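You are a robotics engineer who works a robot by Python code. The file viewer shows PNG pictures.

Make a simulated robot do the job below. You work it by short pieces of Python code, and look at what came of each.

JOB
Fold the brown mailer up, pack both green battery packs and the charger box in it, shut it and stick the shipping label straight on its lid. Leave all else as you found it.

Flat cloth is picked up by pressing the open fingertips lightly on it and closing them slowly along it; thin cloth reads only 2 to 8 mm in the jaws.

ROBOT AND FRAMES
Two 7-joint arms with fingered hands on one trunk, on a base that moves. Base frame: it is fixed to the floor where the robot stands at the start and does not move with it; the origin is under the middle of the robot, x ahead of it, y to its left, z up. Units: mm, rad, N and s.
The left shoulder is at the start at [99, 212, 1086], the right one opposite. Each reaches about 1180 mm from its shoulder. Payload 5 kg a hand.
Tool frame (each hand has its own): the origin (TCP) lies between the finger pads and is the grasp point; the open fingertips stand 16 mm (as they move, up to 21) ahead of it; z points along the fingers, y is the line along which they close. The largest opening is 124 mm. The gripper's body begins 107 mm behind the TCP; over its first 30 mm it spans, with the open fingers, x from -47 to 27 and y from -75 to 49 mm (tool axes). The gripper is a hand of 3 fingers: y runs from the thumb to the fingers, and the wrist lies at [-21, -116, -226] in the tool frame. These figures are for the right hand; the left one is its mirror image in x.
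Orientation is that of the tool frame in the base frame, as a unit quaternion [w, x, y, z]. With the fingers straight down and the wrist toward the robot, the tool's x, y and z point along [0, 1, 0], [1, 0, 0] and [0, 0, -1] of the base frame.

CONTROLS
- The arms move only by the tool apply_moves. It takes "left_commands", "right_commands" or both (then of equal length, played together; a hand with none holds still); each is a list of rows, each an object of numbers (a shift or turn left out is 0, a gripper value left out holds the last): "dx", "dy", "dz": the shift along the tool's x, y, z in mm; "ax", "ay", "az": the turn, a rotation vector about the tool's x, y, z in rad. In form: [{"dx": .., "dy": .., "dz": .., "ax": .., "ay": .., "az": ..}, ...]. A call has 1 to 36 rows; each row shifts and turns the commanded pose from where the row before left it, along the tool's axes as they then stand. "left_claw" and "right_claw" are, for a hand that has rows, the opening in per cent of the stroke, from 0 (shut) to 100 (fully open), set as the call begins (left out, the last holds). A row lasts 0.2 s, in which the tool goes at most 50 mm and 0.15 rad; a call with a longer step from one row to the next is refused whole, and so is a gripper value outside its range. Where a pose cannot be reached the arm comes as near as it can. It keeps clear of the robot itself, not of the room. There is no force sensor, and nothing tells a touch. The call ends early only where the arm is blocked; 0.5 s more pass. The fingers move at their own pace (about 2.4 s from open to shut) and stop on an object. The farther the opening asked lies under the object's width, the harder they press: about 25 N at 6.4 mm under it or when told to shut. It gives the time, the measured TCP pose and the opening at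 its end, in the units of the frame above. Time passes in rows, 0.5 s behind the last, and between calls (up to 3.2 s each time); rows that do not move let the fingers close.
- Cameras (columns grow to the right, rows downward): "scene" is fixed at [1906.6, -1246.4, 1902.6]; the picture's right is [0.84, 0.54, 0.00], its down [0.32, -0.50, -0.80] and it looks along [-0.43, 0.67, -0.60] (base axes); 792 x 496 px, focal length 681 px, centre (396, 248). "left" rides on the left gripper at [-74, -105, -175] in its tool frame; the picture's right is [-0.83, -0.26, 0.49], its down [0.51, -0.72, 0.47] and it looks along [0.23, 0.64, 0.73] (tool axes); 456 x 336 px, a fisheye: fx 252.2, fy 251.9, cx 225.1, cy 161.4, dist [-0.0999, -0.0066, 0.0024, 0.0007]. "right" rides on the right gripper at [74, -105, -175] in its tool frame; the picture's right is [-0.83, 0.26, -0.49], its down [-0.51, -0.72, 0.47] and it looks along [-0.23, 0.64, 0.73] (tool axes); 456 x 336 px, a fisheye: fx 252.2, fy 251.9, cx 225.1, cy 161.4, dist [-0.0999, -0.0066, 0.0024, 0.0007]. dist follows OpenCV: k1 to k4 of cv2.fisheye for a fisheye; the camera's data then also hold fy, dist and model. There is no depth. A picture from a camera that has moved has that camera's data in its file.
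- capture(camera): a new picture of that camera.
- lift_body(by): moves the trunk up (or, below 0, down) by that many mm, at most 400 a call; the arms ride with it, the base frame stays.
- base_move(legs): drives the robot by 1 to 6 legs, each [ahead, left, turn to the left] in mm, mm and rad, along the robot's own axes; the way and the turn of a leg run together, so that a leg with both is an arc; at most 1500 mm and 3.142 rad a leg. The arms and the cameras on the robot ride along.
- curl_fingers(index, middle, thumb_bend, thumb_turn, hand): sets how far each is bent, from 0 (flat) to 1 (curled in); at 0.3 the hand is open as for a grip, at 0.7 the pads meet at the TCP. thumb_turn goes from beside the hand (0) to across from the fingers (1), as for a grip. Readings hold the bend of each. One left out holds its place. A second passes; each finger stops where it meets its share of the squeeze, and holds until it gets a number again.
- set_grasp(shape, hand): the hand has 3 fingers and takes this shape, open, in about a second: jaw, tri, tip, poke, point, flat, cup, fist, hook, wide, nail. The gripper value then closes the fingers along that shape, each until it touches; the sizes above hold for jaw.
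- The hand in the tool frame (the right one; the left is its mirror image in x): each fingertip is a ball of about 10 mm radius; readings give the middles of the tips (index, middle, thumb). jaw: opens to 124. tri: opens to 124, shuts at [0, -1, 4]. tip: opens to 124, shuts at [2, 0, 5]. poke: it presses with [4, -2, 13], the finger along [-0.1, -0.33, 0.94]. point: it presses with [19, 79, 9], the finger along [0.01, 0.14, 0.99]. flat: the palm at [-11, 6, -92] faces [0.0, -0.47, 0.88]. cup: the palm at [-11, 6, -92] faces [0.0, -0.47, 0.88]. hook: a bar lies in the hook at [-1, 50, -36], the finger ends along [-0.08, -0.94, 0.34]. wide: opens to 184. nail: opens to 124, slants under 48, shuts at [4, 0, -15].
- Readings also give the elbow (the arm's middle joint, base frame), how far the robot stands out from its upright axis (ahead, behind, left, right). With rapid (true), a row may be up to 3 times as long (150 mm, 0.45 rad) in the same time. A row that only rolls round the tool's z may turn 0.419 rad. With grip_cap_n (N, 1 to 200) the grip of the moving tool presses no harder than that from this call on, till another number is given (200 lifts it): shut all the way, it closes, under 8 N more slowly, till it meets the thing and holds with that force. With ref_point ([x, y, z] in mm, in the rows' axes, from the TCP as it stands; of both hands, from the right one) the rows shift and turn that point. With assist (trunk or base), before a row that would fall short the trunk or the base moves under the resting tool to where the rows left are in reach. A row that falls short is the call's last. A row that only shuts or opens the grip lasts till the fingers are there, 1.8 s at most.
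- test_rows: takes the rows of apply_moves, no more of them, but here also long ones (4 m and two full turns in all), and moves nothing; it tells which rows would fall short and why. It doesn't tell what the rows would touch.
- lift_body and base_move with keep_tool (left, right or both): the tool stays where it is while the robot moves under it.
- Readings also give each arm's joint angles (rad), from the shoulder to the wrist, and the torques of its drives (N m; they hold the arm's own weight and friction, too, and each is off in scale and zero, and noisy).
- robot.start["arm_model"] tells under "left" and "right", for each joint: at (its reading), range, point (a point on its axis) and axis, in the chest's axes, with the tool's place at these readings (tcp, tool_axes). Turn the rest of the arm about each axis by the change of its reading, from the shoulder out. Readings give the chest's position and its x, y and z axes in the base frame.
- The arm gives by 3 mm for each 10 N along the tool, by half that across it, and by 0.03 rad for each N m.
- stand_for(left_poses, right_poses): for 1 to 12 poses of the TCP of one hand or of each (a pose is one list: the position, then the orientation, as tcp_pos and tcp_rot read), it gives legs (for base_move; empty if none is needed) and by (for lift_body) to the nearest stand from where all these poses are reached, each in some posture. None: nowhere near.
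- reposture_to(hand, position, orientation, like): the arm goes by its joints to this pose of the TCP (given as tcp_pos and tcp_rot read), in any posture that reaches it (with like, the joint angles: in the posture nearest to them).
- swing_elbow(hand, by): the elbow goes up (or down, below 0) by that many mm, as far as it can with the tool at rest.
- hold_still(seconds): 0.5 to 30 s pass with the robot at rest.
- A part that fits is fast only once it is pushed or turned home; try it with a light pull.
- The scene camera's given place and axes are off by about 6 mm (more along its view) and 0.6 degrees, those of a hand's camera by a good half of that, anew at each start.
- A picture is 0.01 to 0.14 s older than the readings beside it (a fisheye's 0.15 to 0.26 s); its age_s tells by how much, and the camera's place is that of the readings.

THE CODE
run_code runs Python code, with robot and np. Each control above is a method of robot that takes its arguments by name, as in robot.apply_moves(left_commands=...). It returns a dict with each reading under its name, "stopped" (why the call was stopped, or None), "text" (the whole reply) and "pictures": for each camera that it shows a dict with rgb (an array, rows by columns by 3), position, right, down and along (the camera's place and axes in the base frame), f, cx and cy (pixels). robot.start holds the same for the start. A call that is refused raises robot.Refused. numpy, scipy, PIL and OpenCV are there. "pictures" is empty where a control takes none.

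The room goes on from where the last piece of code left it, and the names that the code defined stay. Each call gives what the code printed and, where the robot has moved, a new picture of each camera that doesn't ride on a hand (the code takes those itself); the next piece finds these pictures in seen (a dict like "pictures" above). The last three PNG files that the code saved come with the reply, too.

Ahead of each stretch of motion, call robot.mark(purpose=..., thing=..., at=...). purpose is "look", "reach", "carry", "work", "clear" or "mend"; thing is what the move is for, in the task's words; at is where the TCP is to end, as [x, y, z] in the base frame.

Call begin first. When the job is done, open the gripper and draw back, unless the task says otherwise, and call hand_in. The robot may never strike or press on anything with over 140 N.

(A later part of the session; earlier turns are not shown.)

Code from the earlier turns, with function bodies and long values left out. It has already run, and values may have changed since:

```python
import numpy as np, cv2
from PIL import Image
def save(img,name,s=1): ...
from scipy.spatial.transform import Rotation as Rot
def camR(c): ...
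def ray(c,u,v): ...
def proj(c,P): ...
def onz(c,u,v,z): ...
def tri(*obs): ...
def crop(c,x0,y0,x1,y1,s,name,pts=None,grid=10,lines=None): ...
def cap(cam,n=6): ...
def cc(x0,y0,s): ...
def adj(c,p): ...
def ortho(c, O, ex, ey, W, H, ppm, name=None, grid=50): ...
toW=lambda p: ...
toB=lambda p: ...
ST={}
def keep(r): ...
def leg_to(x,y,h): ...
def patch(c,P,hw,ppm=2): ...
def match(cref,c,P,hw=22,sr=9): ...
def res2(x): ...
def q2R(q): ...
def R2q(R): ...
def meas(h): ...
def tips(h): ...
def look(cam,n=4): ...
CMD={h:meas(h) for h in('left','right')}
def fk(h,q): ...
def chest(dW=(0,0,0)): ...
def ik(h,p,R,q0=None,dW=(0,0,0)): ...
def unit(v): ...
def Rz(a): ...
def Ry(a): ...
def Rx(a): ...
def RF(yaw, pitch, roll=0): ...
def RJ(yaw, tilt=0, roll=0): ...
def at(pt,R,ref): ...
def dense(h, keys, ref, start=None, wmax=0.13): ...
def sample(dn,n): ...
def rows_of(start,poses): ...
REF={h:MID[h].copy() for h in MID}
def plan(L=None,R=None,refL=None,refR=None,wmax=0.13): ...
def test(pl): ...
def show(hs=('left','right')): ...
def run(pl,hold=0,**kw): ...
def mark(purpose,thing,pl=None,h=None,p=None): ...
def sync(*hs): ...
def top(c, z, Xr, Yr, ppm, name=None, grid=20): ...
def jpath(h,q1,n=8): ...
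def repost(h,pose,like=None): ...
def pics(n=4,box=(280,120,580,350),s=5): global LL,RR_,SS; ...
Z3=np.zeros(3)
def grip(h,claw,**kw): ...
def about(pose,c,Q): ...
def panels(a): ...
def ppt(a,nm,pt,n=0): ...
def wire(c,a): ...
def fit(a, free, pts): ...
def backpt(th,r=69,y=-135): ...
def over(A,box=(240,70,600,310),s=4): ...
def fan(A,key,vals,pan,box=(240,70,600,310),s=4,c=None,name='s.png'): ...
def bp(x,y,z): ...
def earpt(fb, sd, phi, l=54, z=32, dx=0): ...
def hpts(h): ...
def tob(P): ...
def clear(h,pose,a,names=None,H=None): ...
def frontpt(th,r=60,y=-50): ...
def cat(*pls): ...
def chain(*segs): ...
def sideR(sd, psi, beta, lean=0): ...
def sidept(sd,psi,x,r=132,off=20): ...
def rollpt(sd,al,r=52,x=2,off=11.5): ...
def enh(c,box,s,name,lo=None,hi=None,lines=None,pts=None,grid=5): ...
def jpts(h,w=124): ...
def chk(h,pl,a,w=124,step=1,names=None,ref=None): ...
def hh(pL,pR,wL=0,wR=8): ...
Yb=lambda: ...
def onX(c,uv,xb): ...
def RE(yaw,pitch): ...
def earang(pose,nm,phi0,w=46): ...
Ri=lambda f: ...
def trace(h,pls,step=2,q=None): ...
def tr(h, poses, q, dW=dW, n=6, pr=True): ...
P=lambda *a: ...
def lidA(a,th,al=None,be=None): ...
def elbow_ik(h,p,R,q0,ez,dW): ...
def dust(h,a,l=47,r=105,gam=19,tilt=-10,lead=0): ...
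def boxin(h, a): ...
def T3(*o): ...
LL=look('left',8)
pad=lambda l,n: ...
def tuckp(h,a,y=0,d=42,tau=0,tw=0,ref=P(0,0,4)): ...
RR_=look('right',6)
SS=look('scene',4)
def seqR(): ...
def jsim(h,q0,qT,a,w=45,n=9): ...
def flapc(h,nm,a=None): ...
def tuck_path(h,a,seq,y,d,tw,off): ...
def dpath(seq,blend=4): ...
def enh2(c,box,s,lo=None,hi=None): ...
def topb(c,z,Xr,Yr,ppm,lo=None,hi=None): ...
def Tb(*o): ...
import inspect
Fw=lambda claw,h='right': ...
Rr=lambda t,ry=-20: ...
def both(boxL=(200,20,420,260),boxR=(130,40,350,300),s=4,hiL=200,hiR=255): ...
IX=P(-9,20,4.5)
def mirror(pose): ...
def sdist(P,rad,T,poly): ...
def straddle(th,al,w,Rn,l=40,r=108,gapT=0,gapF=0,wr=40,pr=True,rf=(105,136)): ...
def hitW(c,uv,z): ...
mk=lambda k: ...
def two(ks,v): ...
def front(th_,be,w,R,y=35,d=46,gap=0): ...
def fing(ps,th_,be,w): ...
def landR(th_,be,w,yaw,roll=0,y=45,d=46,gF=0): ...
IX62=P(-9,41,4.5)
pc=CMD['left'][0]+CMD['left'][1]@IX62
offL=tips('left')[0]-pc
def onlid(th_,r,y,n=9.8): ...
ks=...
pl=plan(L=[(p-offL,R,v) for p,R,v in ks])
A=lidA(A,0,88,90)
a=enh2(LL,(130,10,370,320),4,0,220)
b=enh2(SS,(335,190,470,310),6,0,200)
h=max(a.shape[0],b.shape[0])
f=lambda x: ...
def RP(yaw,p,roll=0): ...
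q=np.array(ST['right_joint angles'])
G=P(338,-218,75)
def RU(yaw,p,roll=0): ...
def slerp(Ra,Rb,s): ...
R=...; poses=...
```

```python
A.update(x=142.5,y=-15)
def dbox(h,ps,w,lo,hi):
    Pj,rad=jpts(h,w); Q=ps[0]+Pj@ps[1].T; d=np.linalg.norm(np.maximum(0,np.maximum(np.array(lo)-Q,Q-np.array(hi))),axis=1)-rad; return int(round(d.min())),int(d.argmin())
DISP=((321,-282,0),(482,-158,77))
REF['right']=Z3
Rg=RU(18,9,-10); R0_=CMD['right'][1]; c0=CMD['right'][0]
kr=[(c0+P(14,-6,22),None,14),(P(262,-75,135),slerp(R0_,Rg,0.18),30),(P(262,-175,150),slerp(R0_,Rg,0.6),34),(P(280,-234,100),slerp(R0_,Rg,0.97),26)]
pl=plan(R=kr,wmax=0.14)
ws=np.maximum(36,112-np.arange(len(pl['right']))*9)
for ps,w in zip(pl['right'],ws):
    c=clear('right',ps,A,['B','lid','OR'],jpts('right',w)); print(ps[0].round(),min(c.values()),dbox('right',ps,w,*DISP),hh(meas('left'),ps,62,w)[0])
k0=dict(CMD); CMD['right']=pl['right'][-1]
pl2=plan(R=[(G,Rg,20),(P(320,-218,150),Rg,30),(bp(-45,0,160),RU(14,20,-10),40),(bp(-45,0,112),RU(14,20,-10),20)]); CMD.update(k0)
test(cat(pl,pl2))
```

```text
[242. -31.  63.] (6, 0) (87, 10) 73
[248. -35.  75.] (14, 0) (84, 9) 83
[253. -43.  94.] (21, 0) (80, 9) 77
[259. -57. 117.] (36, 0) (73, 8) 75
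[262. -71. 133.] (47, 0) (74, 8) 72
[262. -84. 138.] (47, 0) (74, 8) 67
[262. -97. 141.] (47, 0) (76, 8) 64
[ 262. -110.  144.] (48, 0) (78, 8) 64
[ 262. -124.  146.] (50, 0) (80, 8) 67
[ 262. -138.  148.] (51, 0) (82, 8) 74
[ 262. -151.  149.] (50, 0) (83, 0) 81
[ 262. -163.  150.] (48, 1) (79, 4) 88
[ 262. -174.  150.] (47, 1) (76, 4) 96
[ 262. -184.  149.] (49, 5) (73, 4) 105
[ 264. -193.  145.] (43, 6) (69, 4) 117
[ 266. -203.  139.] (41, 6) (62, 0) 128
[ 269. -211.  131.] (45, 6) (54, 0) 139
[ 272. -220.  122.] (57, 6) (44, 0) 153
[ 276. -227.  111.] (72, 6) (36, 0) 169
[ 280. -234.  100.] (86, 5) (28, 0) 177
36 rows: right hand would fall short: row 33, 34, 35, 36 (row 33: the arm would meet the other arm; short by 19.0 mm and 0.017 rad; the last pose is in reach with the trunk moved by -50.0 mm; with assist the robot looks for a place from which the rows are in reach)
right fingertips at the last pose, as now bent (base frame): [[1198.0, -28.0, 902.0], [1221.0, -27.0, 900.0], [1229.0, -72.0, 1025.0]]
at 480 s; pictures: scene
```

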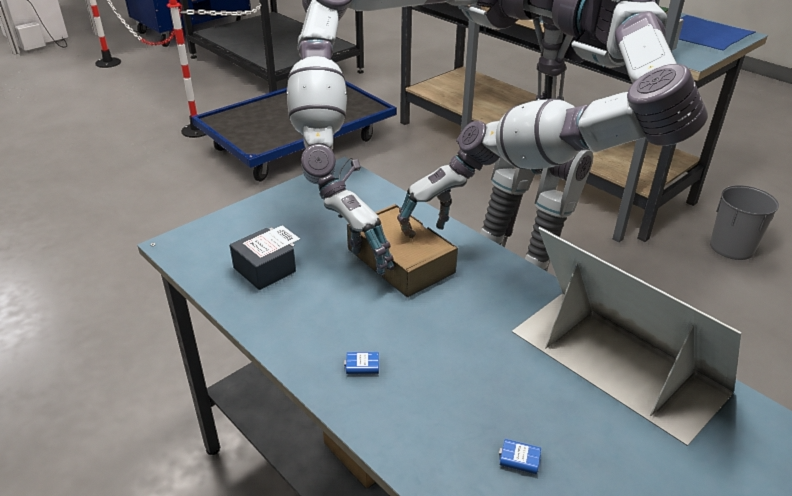

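```python
n=len(pl['right'])
pc=CMD['left'][0]+CMD['left'][1]@IX62
plL=plan(L=[(pc+P(0,0,12),None,4),(pc+Yb()@P(6,16,40),Yb()@RJ(-30,5),9)])
pl['left']=[CMD['left']]*(n-len(plL['left']))+plL['left']
mark('reach','shipping label',pl,'right')
run(pl,right_claw=28)
print(tob(tips('left')).round(1),tips('right').round(1))
pics(); crop(SS,215,170,475,310,5,'s.png',lines=wire(SS,A))
```

```text
t 484.6 rows 20
right tcp [ 280.5 -231.2  104.1] off [0.5 2.8 4.1] rot mrad [-4.7  3.6  5.4] ref off [0.5 2.8 4.1] w 36.4 [0.59, 0.59, 0.58, 1.0]
   tips [[283.1, -241.6, 77.6], [276.8, -220.2, 75.0], [287.8, -225.3, 130.4]] elbow [ -77. -580.  514.] q [1.71, 0.74, -2.22, 1.922, -2.751, 0.815, 1.503]
left tcp [ 92.6  28.9 119. ] off [-5.5 -4.  -0.5] rot mrad [-1.1 -4.2  2.3] ref off [-5.4 -3.9 -0.3] w 61.9 [0.5, 0.5, 0.51, 1.0]
   tips [[122.0, -0.4, 117.6], [136.0, 18.7, 117.8], [59.2, 53.4, 111.3]] elbow [-104.  505.  539.] q [1.791, 0.899, -2.19, 2.236, 0.449, -0.738, 1.333]
[[-21.6  13.  117.6]
 [ -8.9  33.1 117.8]
 [-88.1  62.2 111.3]] [[ 283.1 -241.6   77.6]
 [ 276.8 -220.2   75. ]
 [ 287.8 -225.3  130.4]]
at 485 s; pictures: scene, l.png, s.png
```

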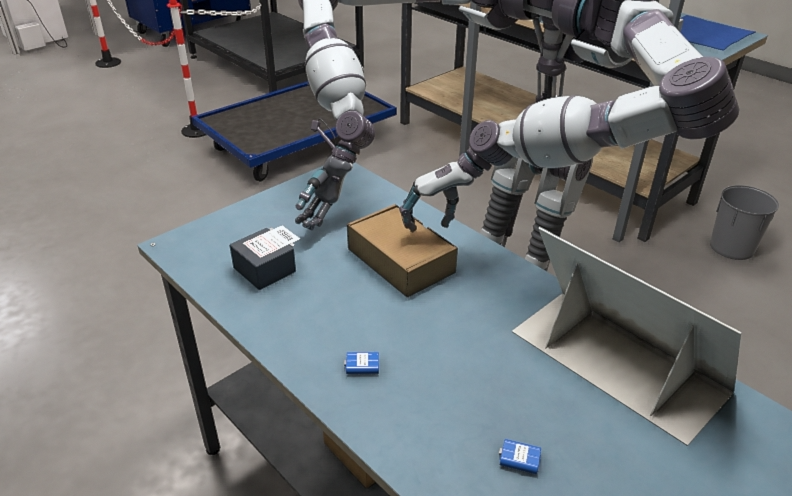

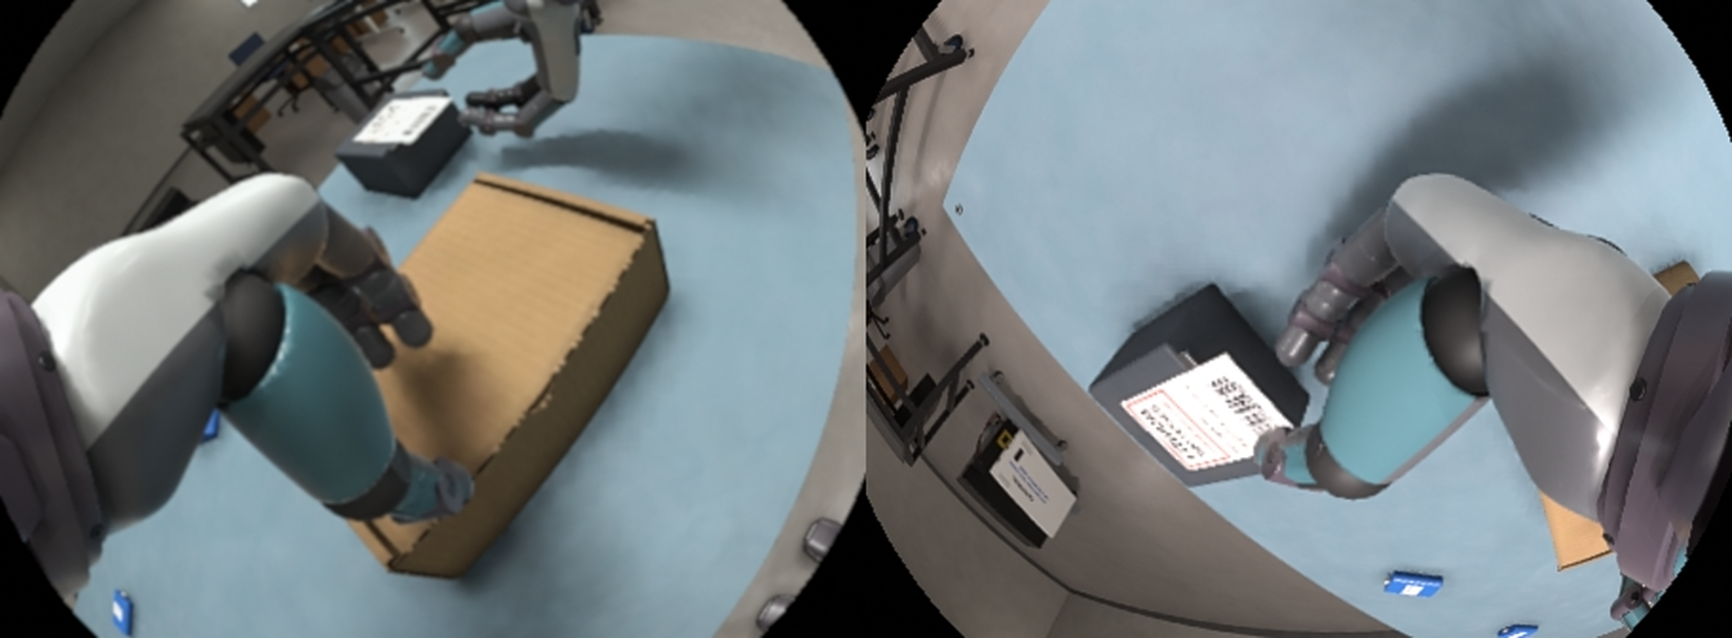

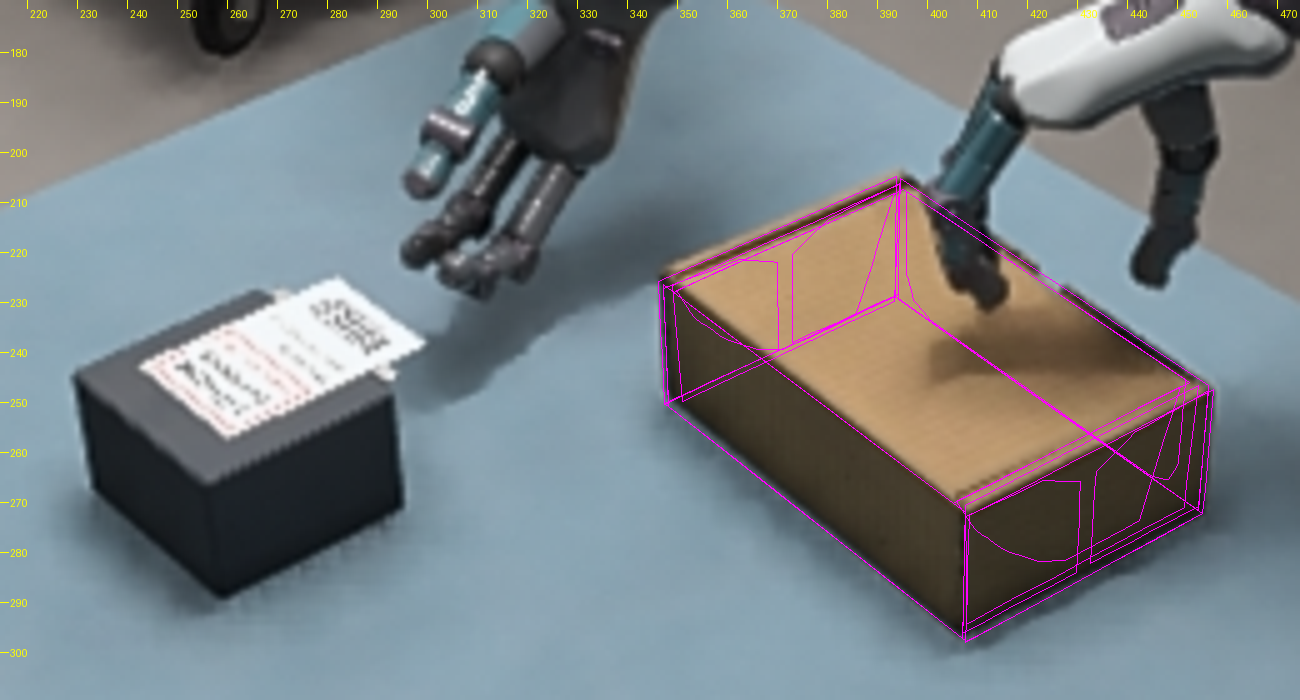

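```python
a=enh2(RR_,(110,140,250,270),7,0,255); b=enh2(LL,(170,35,270,115),7,0,255); c=enh2(SS,(225,215,310,295),8,0,255)
W_=max(b.shape[1],c.shape[1]); g=lambda x:np.pad(x,((0,0),(0,W_-x.shape[1]),(0,0))); bc=np.vstack([g(b),g(c)])
h=max(a.shape[0],bc.shape[0]); f=lambda x:np.pad(x,((0,h-x.shape[0]),(0,0),(0,0)))
Image.fromarray(np.hstack([f(a),f(bc)])).save('z.png')
```

```text
at 485 s; pictures: z.png
```

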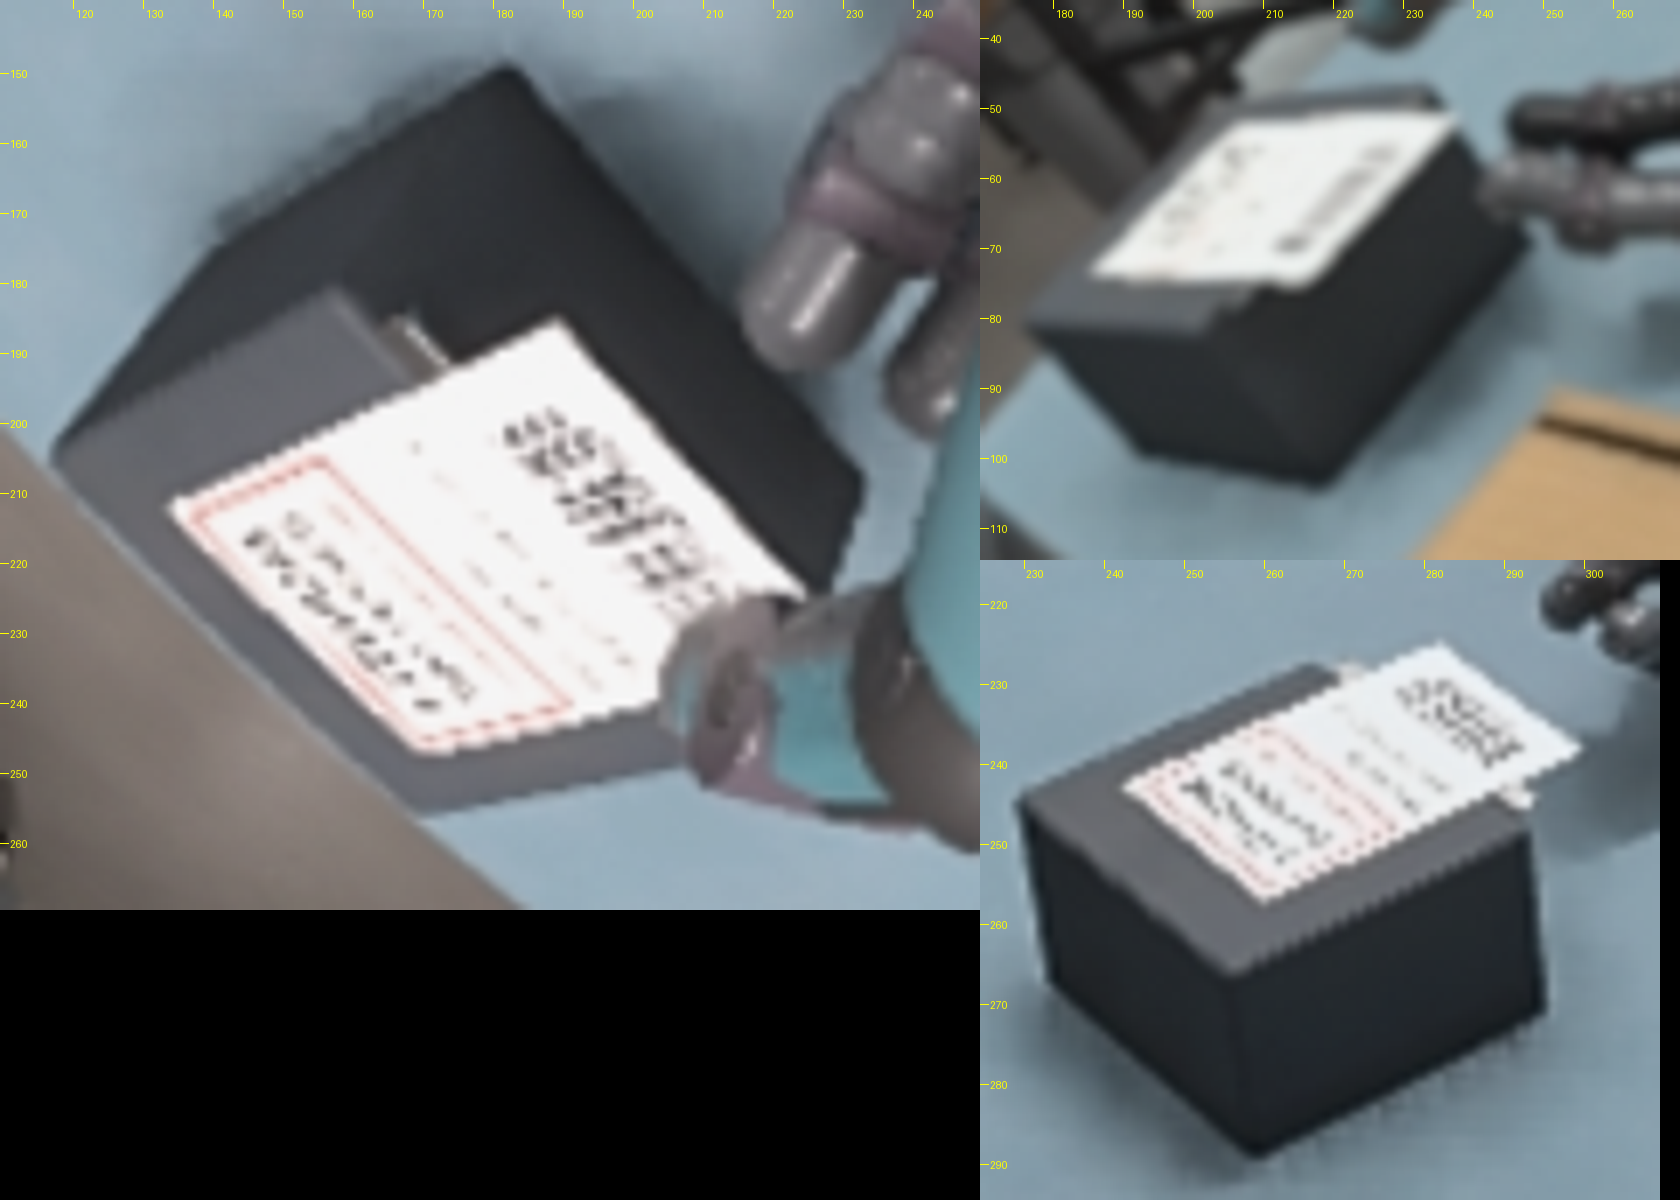

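```python
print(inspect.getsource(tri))
for nm,o in dict(FR=((RR_,(189,184.5)),(LL,(238,51)),(SS,(282,224.7))),FL=((LL,(216,76)),(SS,(300,238))),BR=((RR_,(133,211.5)),(LL,(206,52)),(SS,(242,243))),BL=((RR_,(169.5,248)),(LL,(185,73.7)),(SS,(260,257.5))),bar=((RR_,(167.5,184.5)),(SS,(271,227))),dispFR=((RR_,(157,180.5)),(SS,(266,227))),dispFRb=((RR_,(182.5,148.5)),(LL,(248.5,69))),dispFLb=((RR_,(233.5,208)),(LL,(219,105)),(SS,(295.5,271)))).items():
    print(nm,T3(*o))
```

```text
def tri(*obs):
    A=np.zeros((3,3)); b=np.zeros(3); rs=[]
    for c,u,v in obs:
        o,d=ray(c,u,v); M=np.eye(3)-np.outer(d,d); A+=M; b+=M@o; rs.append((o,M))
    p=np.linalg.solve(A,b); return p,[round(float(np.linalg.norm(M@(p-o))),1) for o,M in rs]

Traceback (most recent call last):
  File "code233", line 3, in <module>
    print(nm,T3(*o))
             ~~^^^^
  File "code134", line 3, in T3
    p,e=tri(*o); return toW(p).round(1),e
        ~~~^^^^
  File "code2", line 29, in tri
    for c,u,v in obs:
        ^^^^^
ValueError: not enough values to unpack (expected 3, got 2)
at 485 s; pictures: none, as the robot has not moved
```

```python
LB={}
for nm,o in dict(FR=((RR_,(189,184.5)),(LL,(238,51)),(SS,(282,224.7))),FL=((LL,(216,76)),(SS,(300,238))),BR=((RR_,(133,211.5)),(LL,(206,52)),(SS,(242,243))),BL=((RR_,(169.5,248)),(LL,(185,73.7)),(SS,(260,257.5))),bar=((RR_,(167.5,184.5)),(SS,(271,227))),dispFR=((RR_,(157,180.5)),(SS,(266,227))),dispFRb=((RR_,(182.5,148.5)),(LL,(248.5,69))),dispFLb=((RR_,(233.5,208)),(LL,(219,105)),(SS,(295.5,271)))).items():
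    LB[nm]=T3(*[(c,*uv) for c,uv in o]); print(nm,LB[nm])
```

```text
FR (array([ 323.6, -256. ,   71.9]), [1.5, 2.7, 2.4])
FL (array([ 325. , -178.3,   72.1]), [2.9, 2.9])
BR (array([ 438.9, -260.2,   71.8]), [1.0, 0.8, 1.5])
BL (array([ 441.1, -182.6,   72.4]), [0.6, 1.4, 1.0])
bar (array([ 347.2, -269.3,   71.6]), [0.9, 0.9])
dispFR (array([ 356. , -279. ,   70.9]), [0.7, 0.7])
dispFRb (array([ 358.2, -276.5,   -1.8]), [0.6, 0.6])
dispFLb (array([ 360. , -161.4,   -1.2]), [0.9, 2.0, 1.6])
at 485 s; pictures: none, as the robot has not moved
```

```python
PIN=P(0,0,4.5); REF['right']=PIN; REF['left']=IX
Rg=RU(10,9,-10); offR=P(0.8,2.5,3.8); offL=P(-5,-4,0.5)
GP=P(335.5,-218.5,73)
RLw=Yb()@RJ(-80,25)
pl=plan(R=[(P(303,-225,78)-offR,Rg,16),(P(322,-220,73.3)-offR,Rg,12),(GP-offR,Rg,7)],L=[(bp(15,55,140)-offL,Yb()@RJ(-58,16),20),(bp(42,80,140)-offL,RLw,20)])
Pj,rad=jpts('right',0); print((GP-Rg@PIN+Pj[[0,4,8]]@Rg.T).round(1))
pp=at(bp(-46,0,113),RU(8,20,-10),PIN); print(hh(pl['left'][-1],pp,20,0),hh(at(bp(42,0,88),RLw,IX),pp,20,0))
test(pl)
mark('reach','shipping label',pl,'right')
run(pl,left_claw=16)
print(tips('right').round(1))
pics(); a=enh2(RR_,(130,130,290,290),6,0,255); c=enh2(SS,(255,185,345,275),10,0,255)
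h=max(a.shape[0],c.shape[0]); f=lambda x:np.pad(x,((0,h-x.shape[0]),(0,0),(0,0)))
Image.fromarray(np.hstack([f(a),f(c)])).save('s.png')
```

```text
[[ 336.1 -229.2   64.8]
 [ 331.1 -205.    60.5]
 [ 334.3 -217.    83.1]]
(105, 0, 8) (66, 1, 8)
8 rows: every row is in reach
left fingertips at the last pose, as now bent (base frame): [[1245.0, -151.0, 998.0], [1241.0, -174.0, 999.0], [1318.0, -170.0, 965.0]]
right fingertips at the last pose, as now bent (base frame): [[944.0, -219.0, 896.0], [966.0, -221.0, 892.0], [961.0, -227.0, 949.0]]
t 487.5 rows 8
left tcp [197.   81.4 135.7] off [-5.1 -5.2  0.6] rot mrad [ 0.5 -0.6  4.9] ref off [-5.  -5.2  0.6] w 18.4 [0.63, 0.64, 0.64, 1.0]
   tips [[191.1, 61.4, 139.3], [214.9, 63.6, 138.9], [195.1, 97.6, 123.5]] elbow [-73. 467. 586.] q [1.941, 0.785, -2.496, 1.625, 0.333, 0.661, 0.965]
right tcp [ 329.8 -219.9   71.2] off [-0.5  1.8  1.3] rot mrad [-0.7  1.2 -2.2] ref off [-0.5  1.8  1.3] w 36.4 [0.59, 0.59, 0.58, 1.0]
   tips [[332.5, -231.6, 45.3], [328.4, -209.9, 41.6], [336.6, -213.8, 97.6]] elbow [ -54. -541.  463.] q [1.578, 0.644, -2.11, 1.751, -2.77, 0.897, 1.506]
[[ 332.5 -231.6   45.3]
 [ 328.4 -209.9   41.6]
 [ 336.6 -213.8   97.6]]
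at 487 s; pictures: scene, l.png, s.png
```

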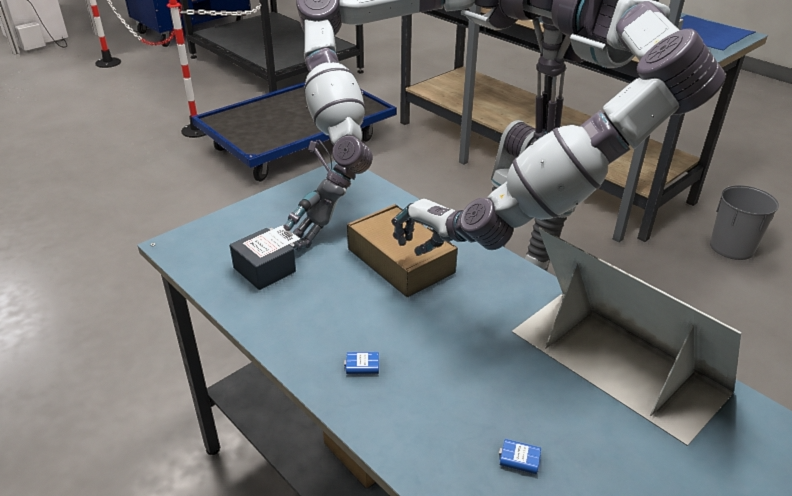

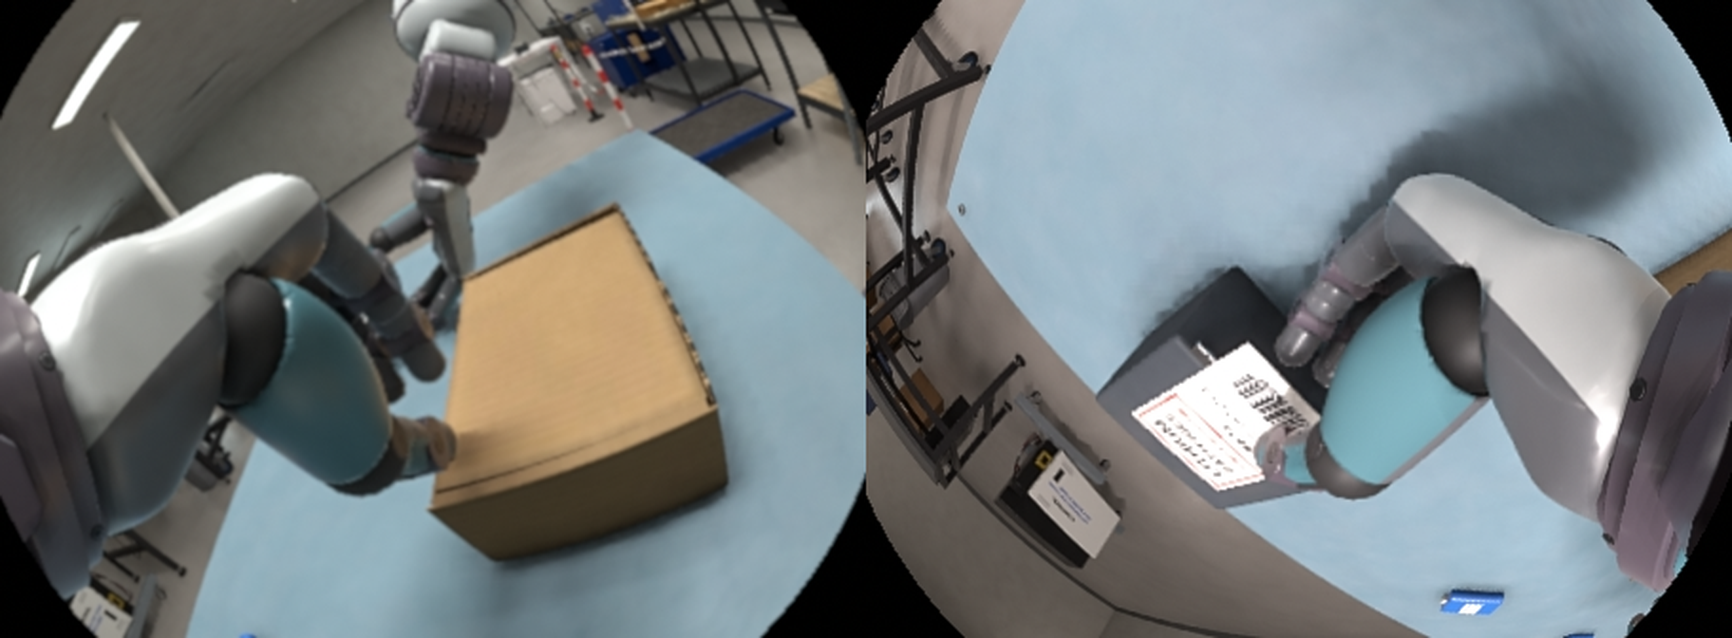

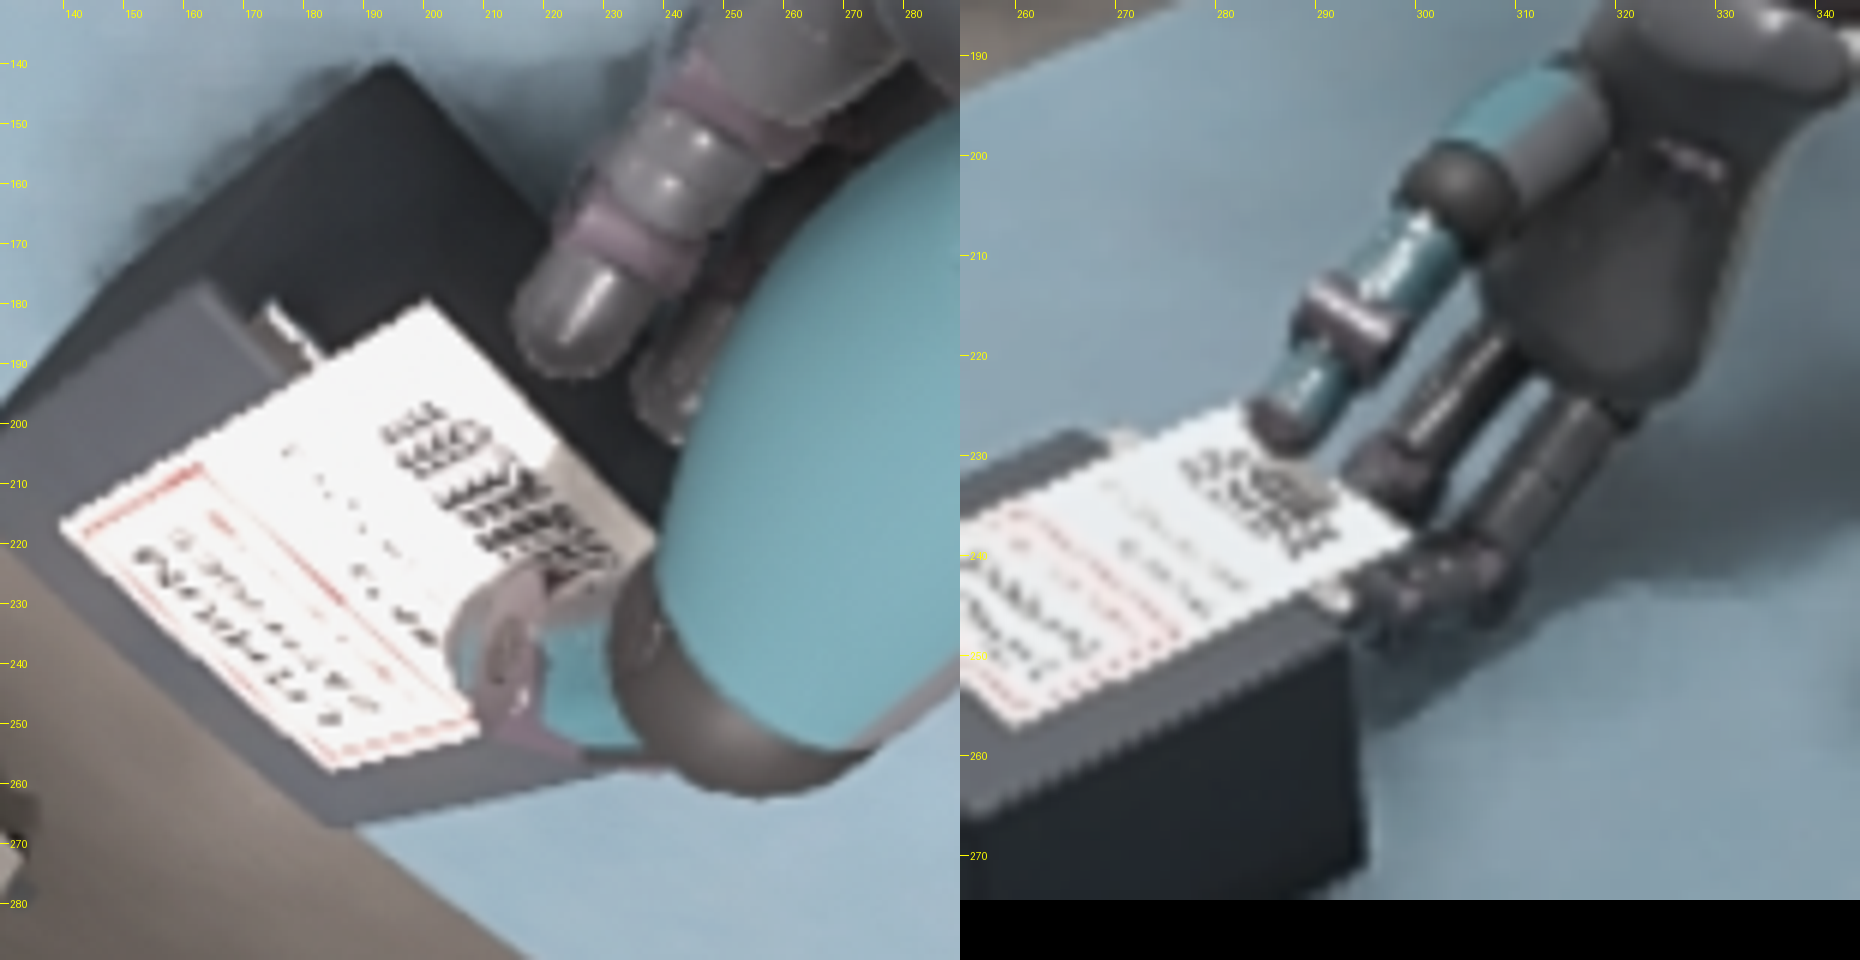

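```python
print(T3((RR_,200.7,179),(SS,282,224.7)),T3((RR_,139,216.5),(SS,242,243)),T3((RR_,184.5,258),(SS,260,257.5)))
pc=CMD['right'][0]+CMD['right'][1]@PIN
pl=plan(R=[(pc+P(1.5,0.5,2.2),None,1.5)])
mark('reach','shipping label',pl,'right')
run(pl,hold=5,right_claw=0,grip_cap_n=10)
print(tips('right').round(1))
pics(); a=enh2(RR_,(130,130,290,290),6,0,255); c=enh2(SS,(225,195,325,295),9,0,255)
h=max(a.shape[0],c.shape[0]); f=lambda x:np.pad(x,((0,h-x.shape[0]),(0,0),(0,0)))
Image.fromarray(np.hstack([f(a),f(c)])).save('s.png')
```

```text
(array([ 323. , -257.7,   73.6]), [0.2, 0.2]) (array([ 439.5, -260.7,   73.2]), [0.0, 0.0]) (array([ 441.3, -183.4,   73.7]), [0.8, 0.8])
t 490.1 rows 7
right tcp [ 332.7 -219.3   74.8] off [0.8 1.9 2.7] rot mrad [-1.   2.9  0.4] ref off [0.8 1.9 2.7] w 0.3 [0.71, 0.71, 0.69, 1.0]
   tips [[337.3, -228.2, 68.7], [332.6, -204.4, 67.5], [336.7, -217.7, 85.4]] elbow [ -50. -543.  465.] q [1.583, 0.642, -2.107, 1.749, -2.761, 0.895, 1.499]
[[ 337.3 -228.2   68.7]
 [ 332.6 -204.4   67.5]
 [ 336.7 -217.7   85.4]]
at 490 s; pictures: scene, l.png, s.png
```

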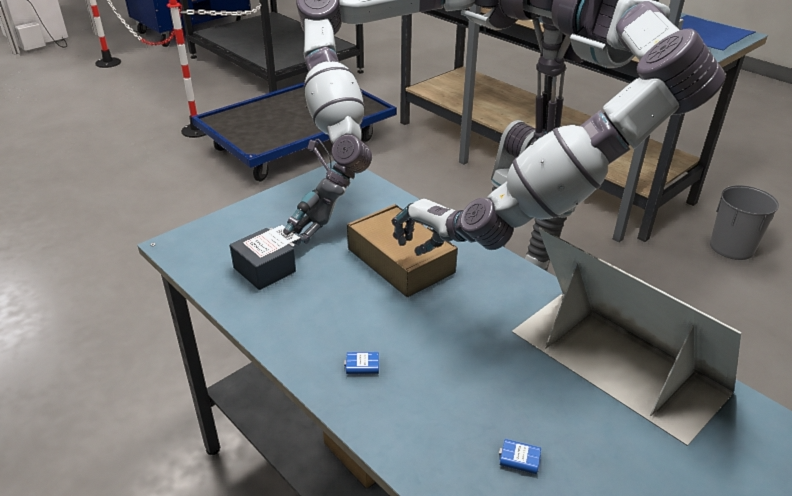

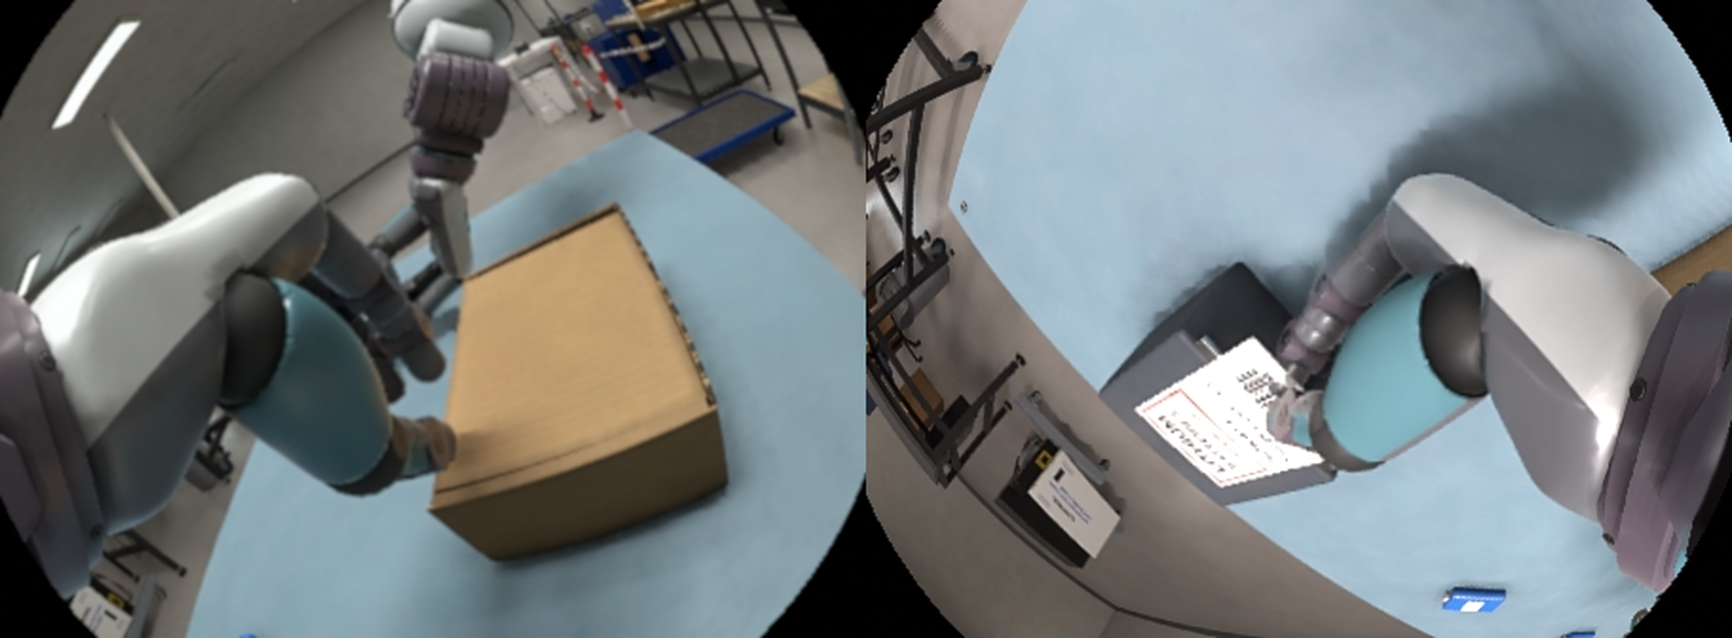

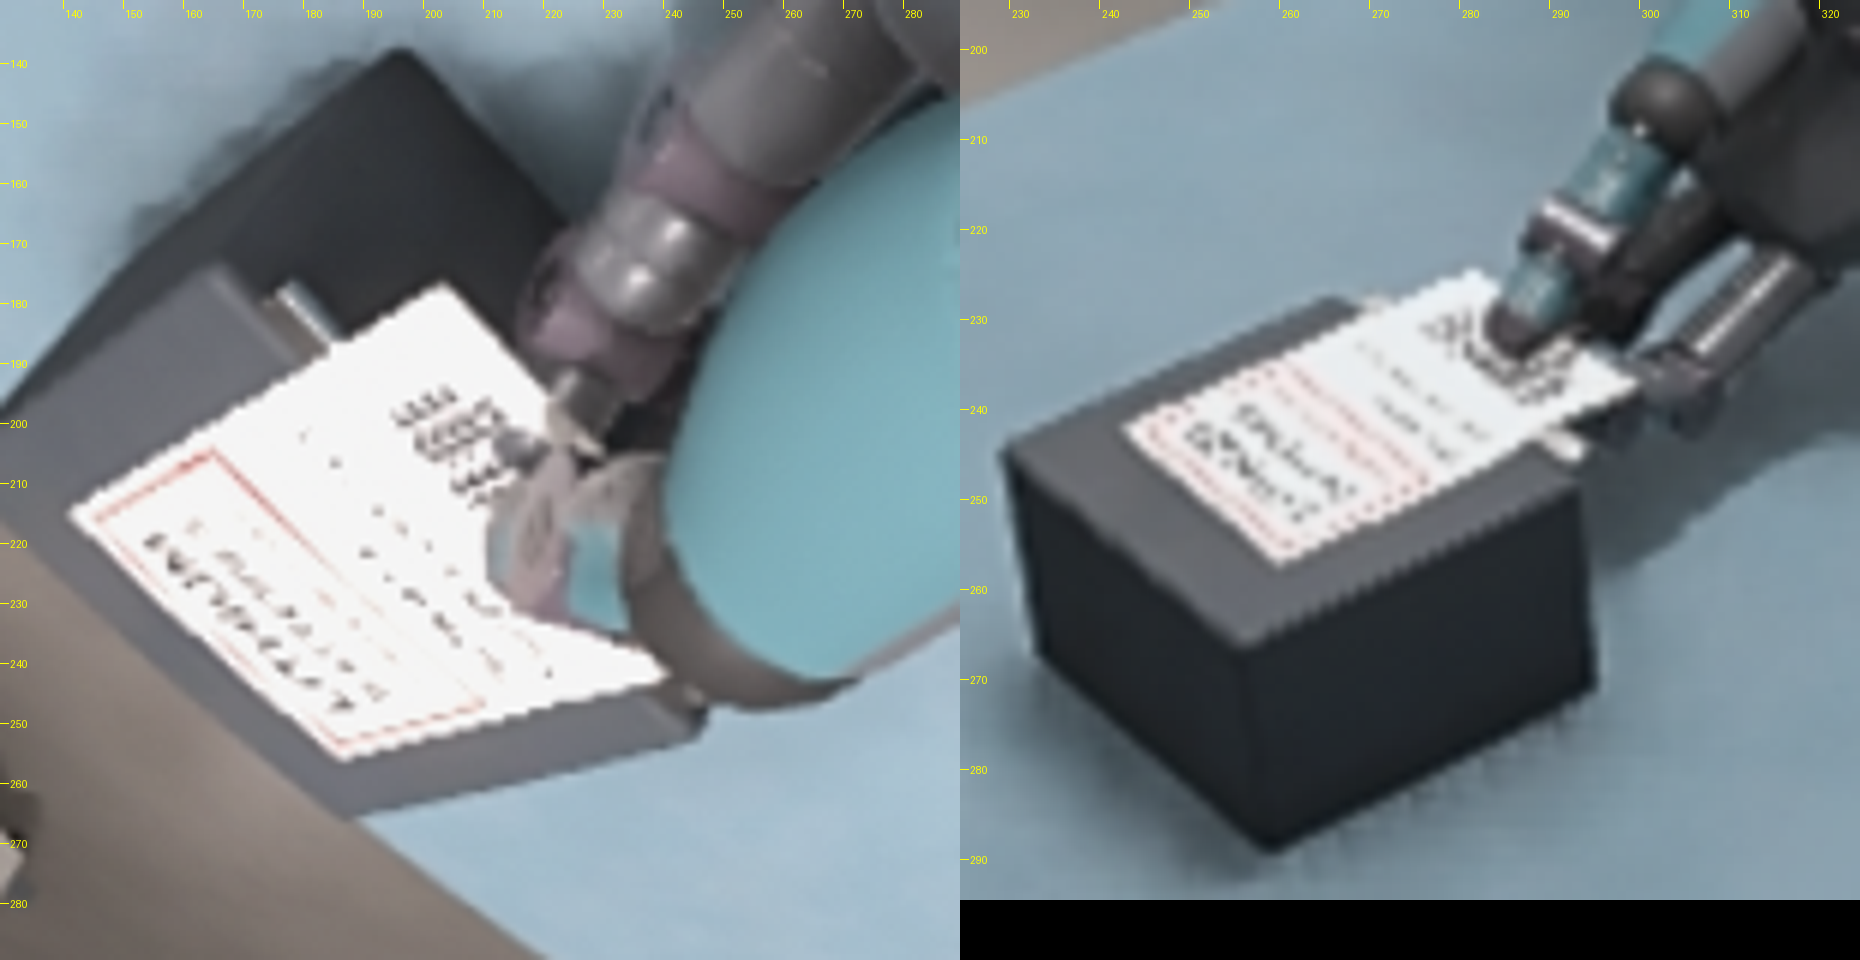

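```python
pc=CMD['right'][0]+CMD['right'][1]@PIN
pl=plan(R=[(pc+P(2,0,14),RU(10,14,-10),4),(pc+P(5,0,32),RU(10,19,-10),6)])
mark('work','shipping label',pl,'right')
run(pl)
print(tips('right').round(1))
def v2(boxR=(110,120,290,300),boxS=(220,185,330,295)):
    a=enh2(RR_,boxR,5,0,255); c=enh2(SS,boxS,8,0,255)
    h=max(a.shape[0],c.shape[0]); f=lambda x:np.pad(x,((0,h-x.shape[0]),(0,0),(0,0)))
    Image.fromarray(np.hstack([f(a),f(c)])).save('s.png')
pics(); v2()
```

```text
t 491.9 rows 7
right tcp [ 338.6 -219.7  106. ] off [1.6 1.6 1.1] rot mrad [-3.  -0.4 -0.6] ref off [1.6 1.6 1.1] w 0.6 [0.71, 0.71, 0.69, 1.0]
   tips [[342.7, -228.9, 101.2], [337.4, -204.8, 97.6], [343.6, -217.0, 115.4]] elbow [ -39. -534.  517.] q [1.723, 0.618, -2.143, 1.744, -2.391, 0.883, 1.283]
[[ 342.7 -228.9  101.2]
 [ 337.4 -204.8   97.6]
 [ 343.6 -217.   115.4]]
at 492 s; pictures: scene, l.png, s.png
```

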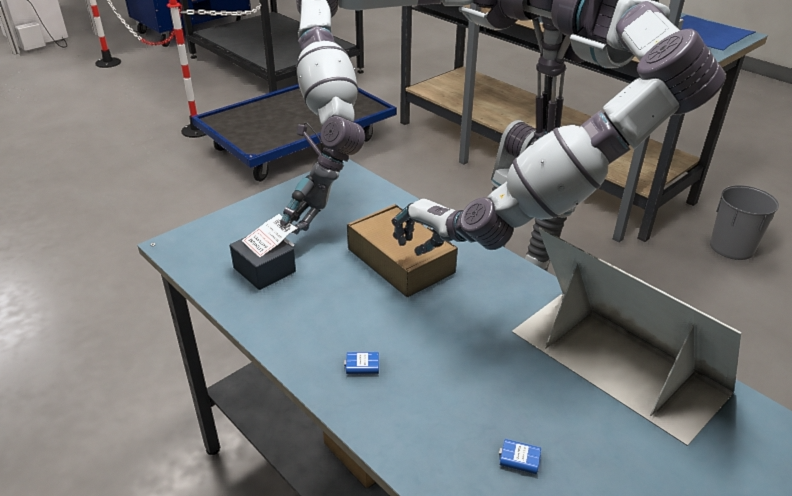

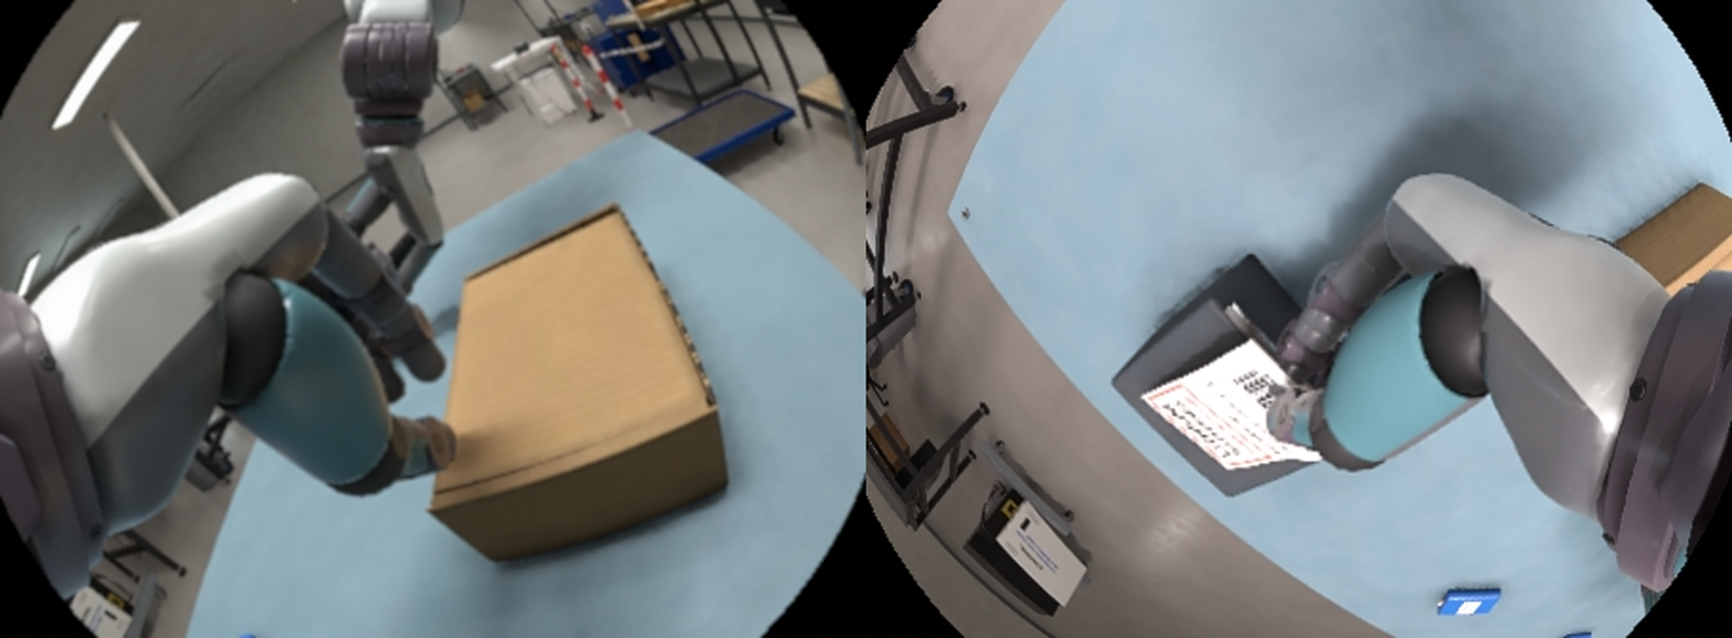

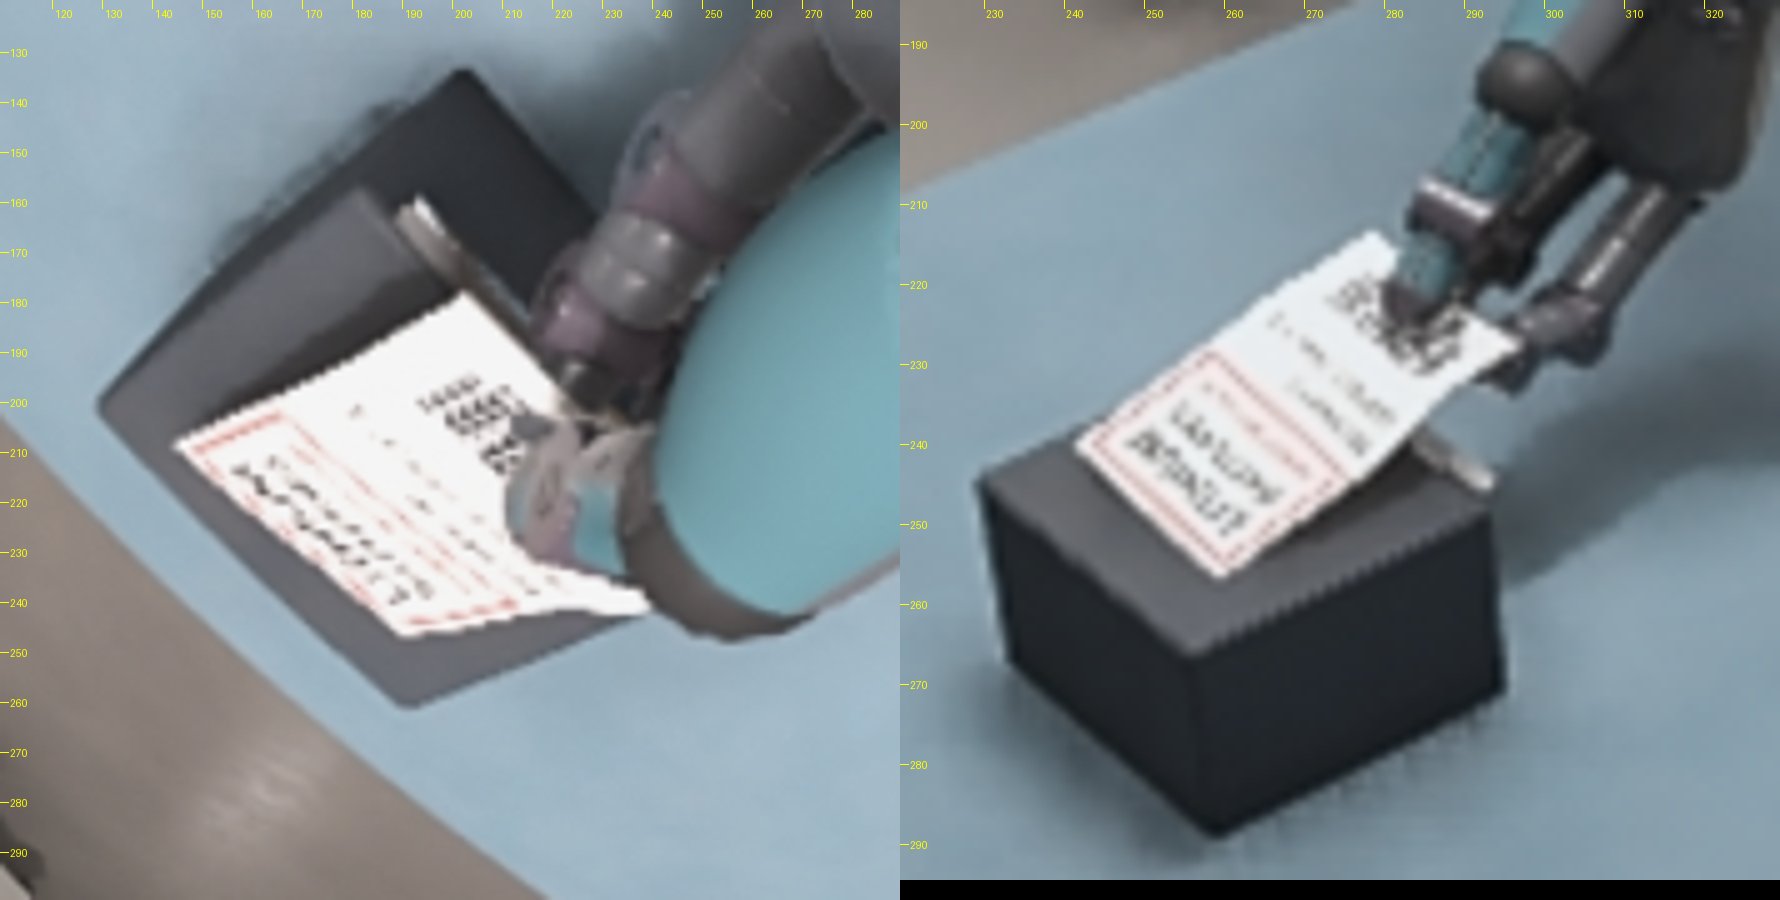

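```python
pc=CMD['right'][0]+CMD['right'][1]@PIN
pl=plan(R=[(pc+P(3,0,20),None,7),(pc+P(-6,4,55),None,14),(pc+P(-50,35,78),RU(9,19,-10),22)])
mark('carry','shipping label',pl,'right')
run(pl)
print(tips('right').round(1))
pics(); v2((100,120,280,300),(225,170,335,280))
```

```text
t 494.1 rows 9
right tcp [ 288.1 -184.4  186.1] off [1.1 1.8 3.2] rot mrad [-2.3 -1.4  2.5] ref off [1.1 1.8 3.2] w 0.8 [0.71, 0.71, 0.68, 1.0]
   tips [[292.0, -193.7, 181.3], [287.1, -169.4, 177.8], [293.1, -181.7, 195.5]] elbow [ -44. -538.  565.] q [1.833, 0.632, -2.114, 1.939, -2.328, 1.038, 1.346]
[[ 292.  -193.7  181.3]
 [ 287.1 -169.4  177.8]
 [ 293.1 -181.7  195.5]]
at 494 s; pictures: scene, l.png, s.png
```

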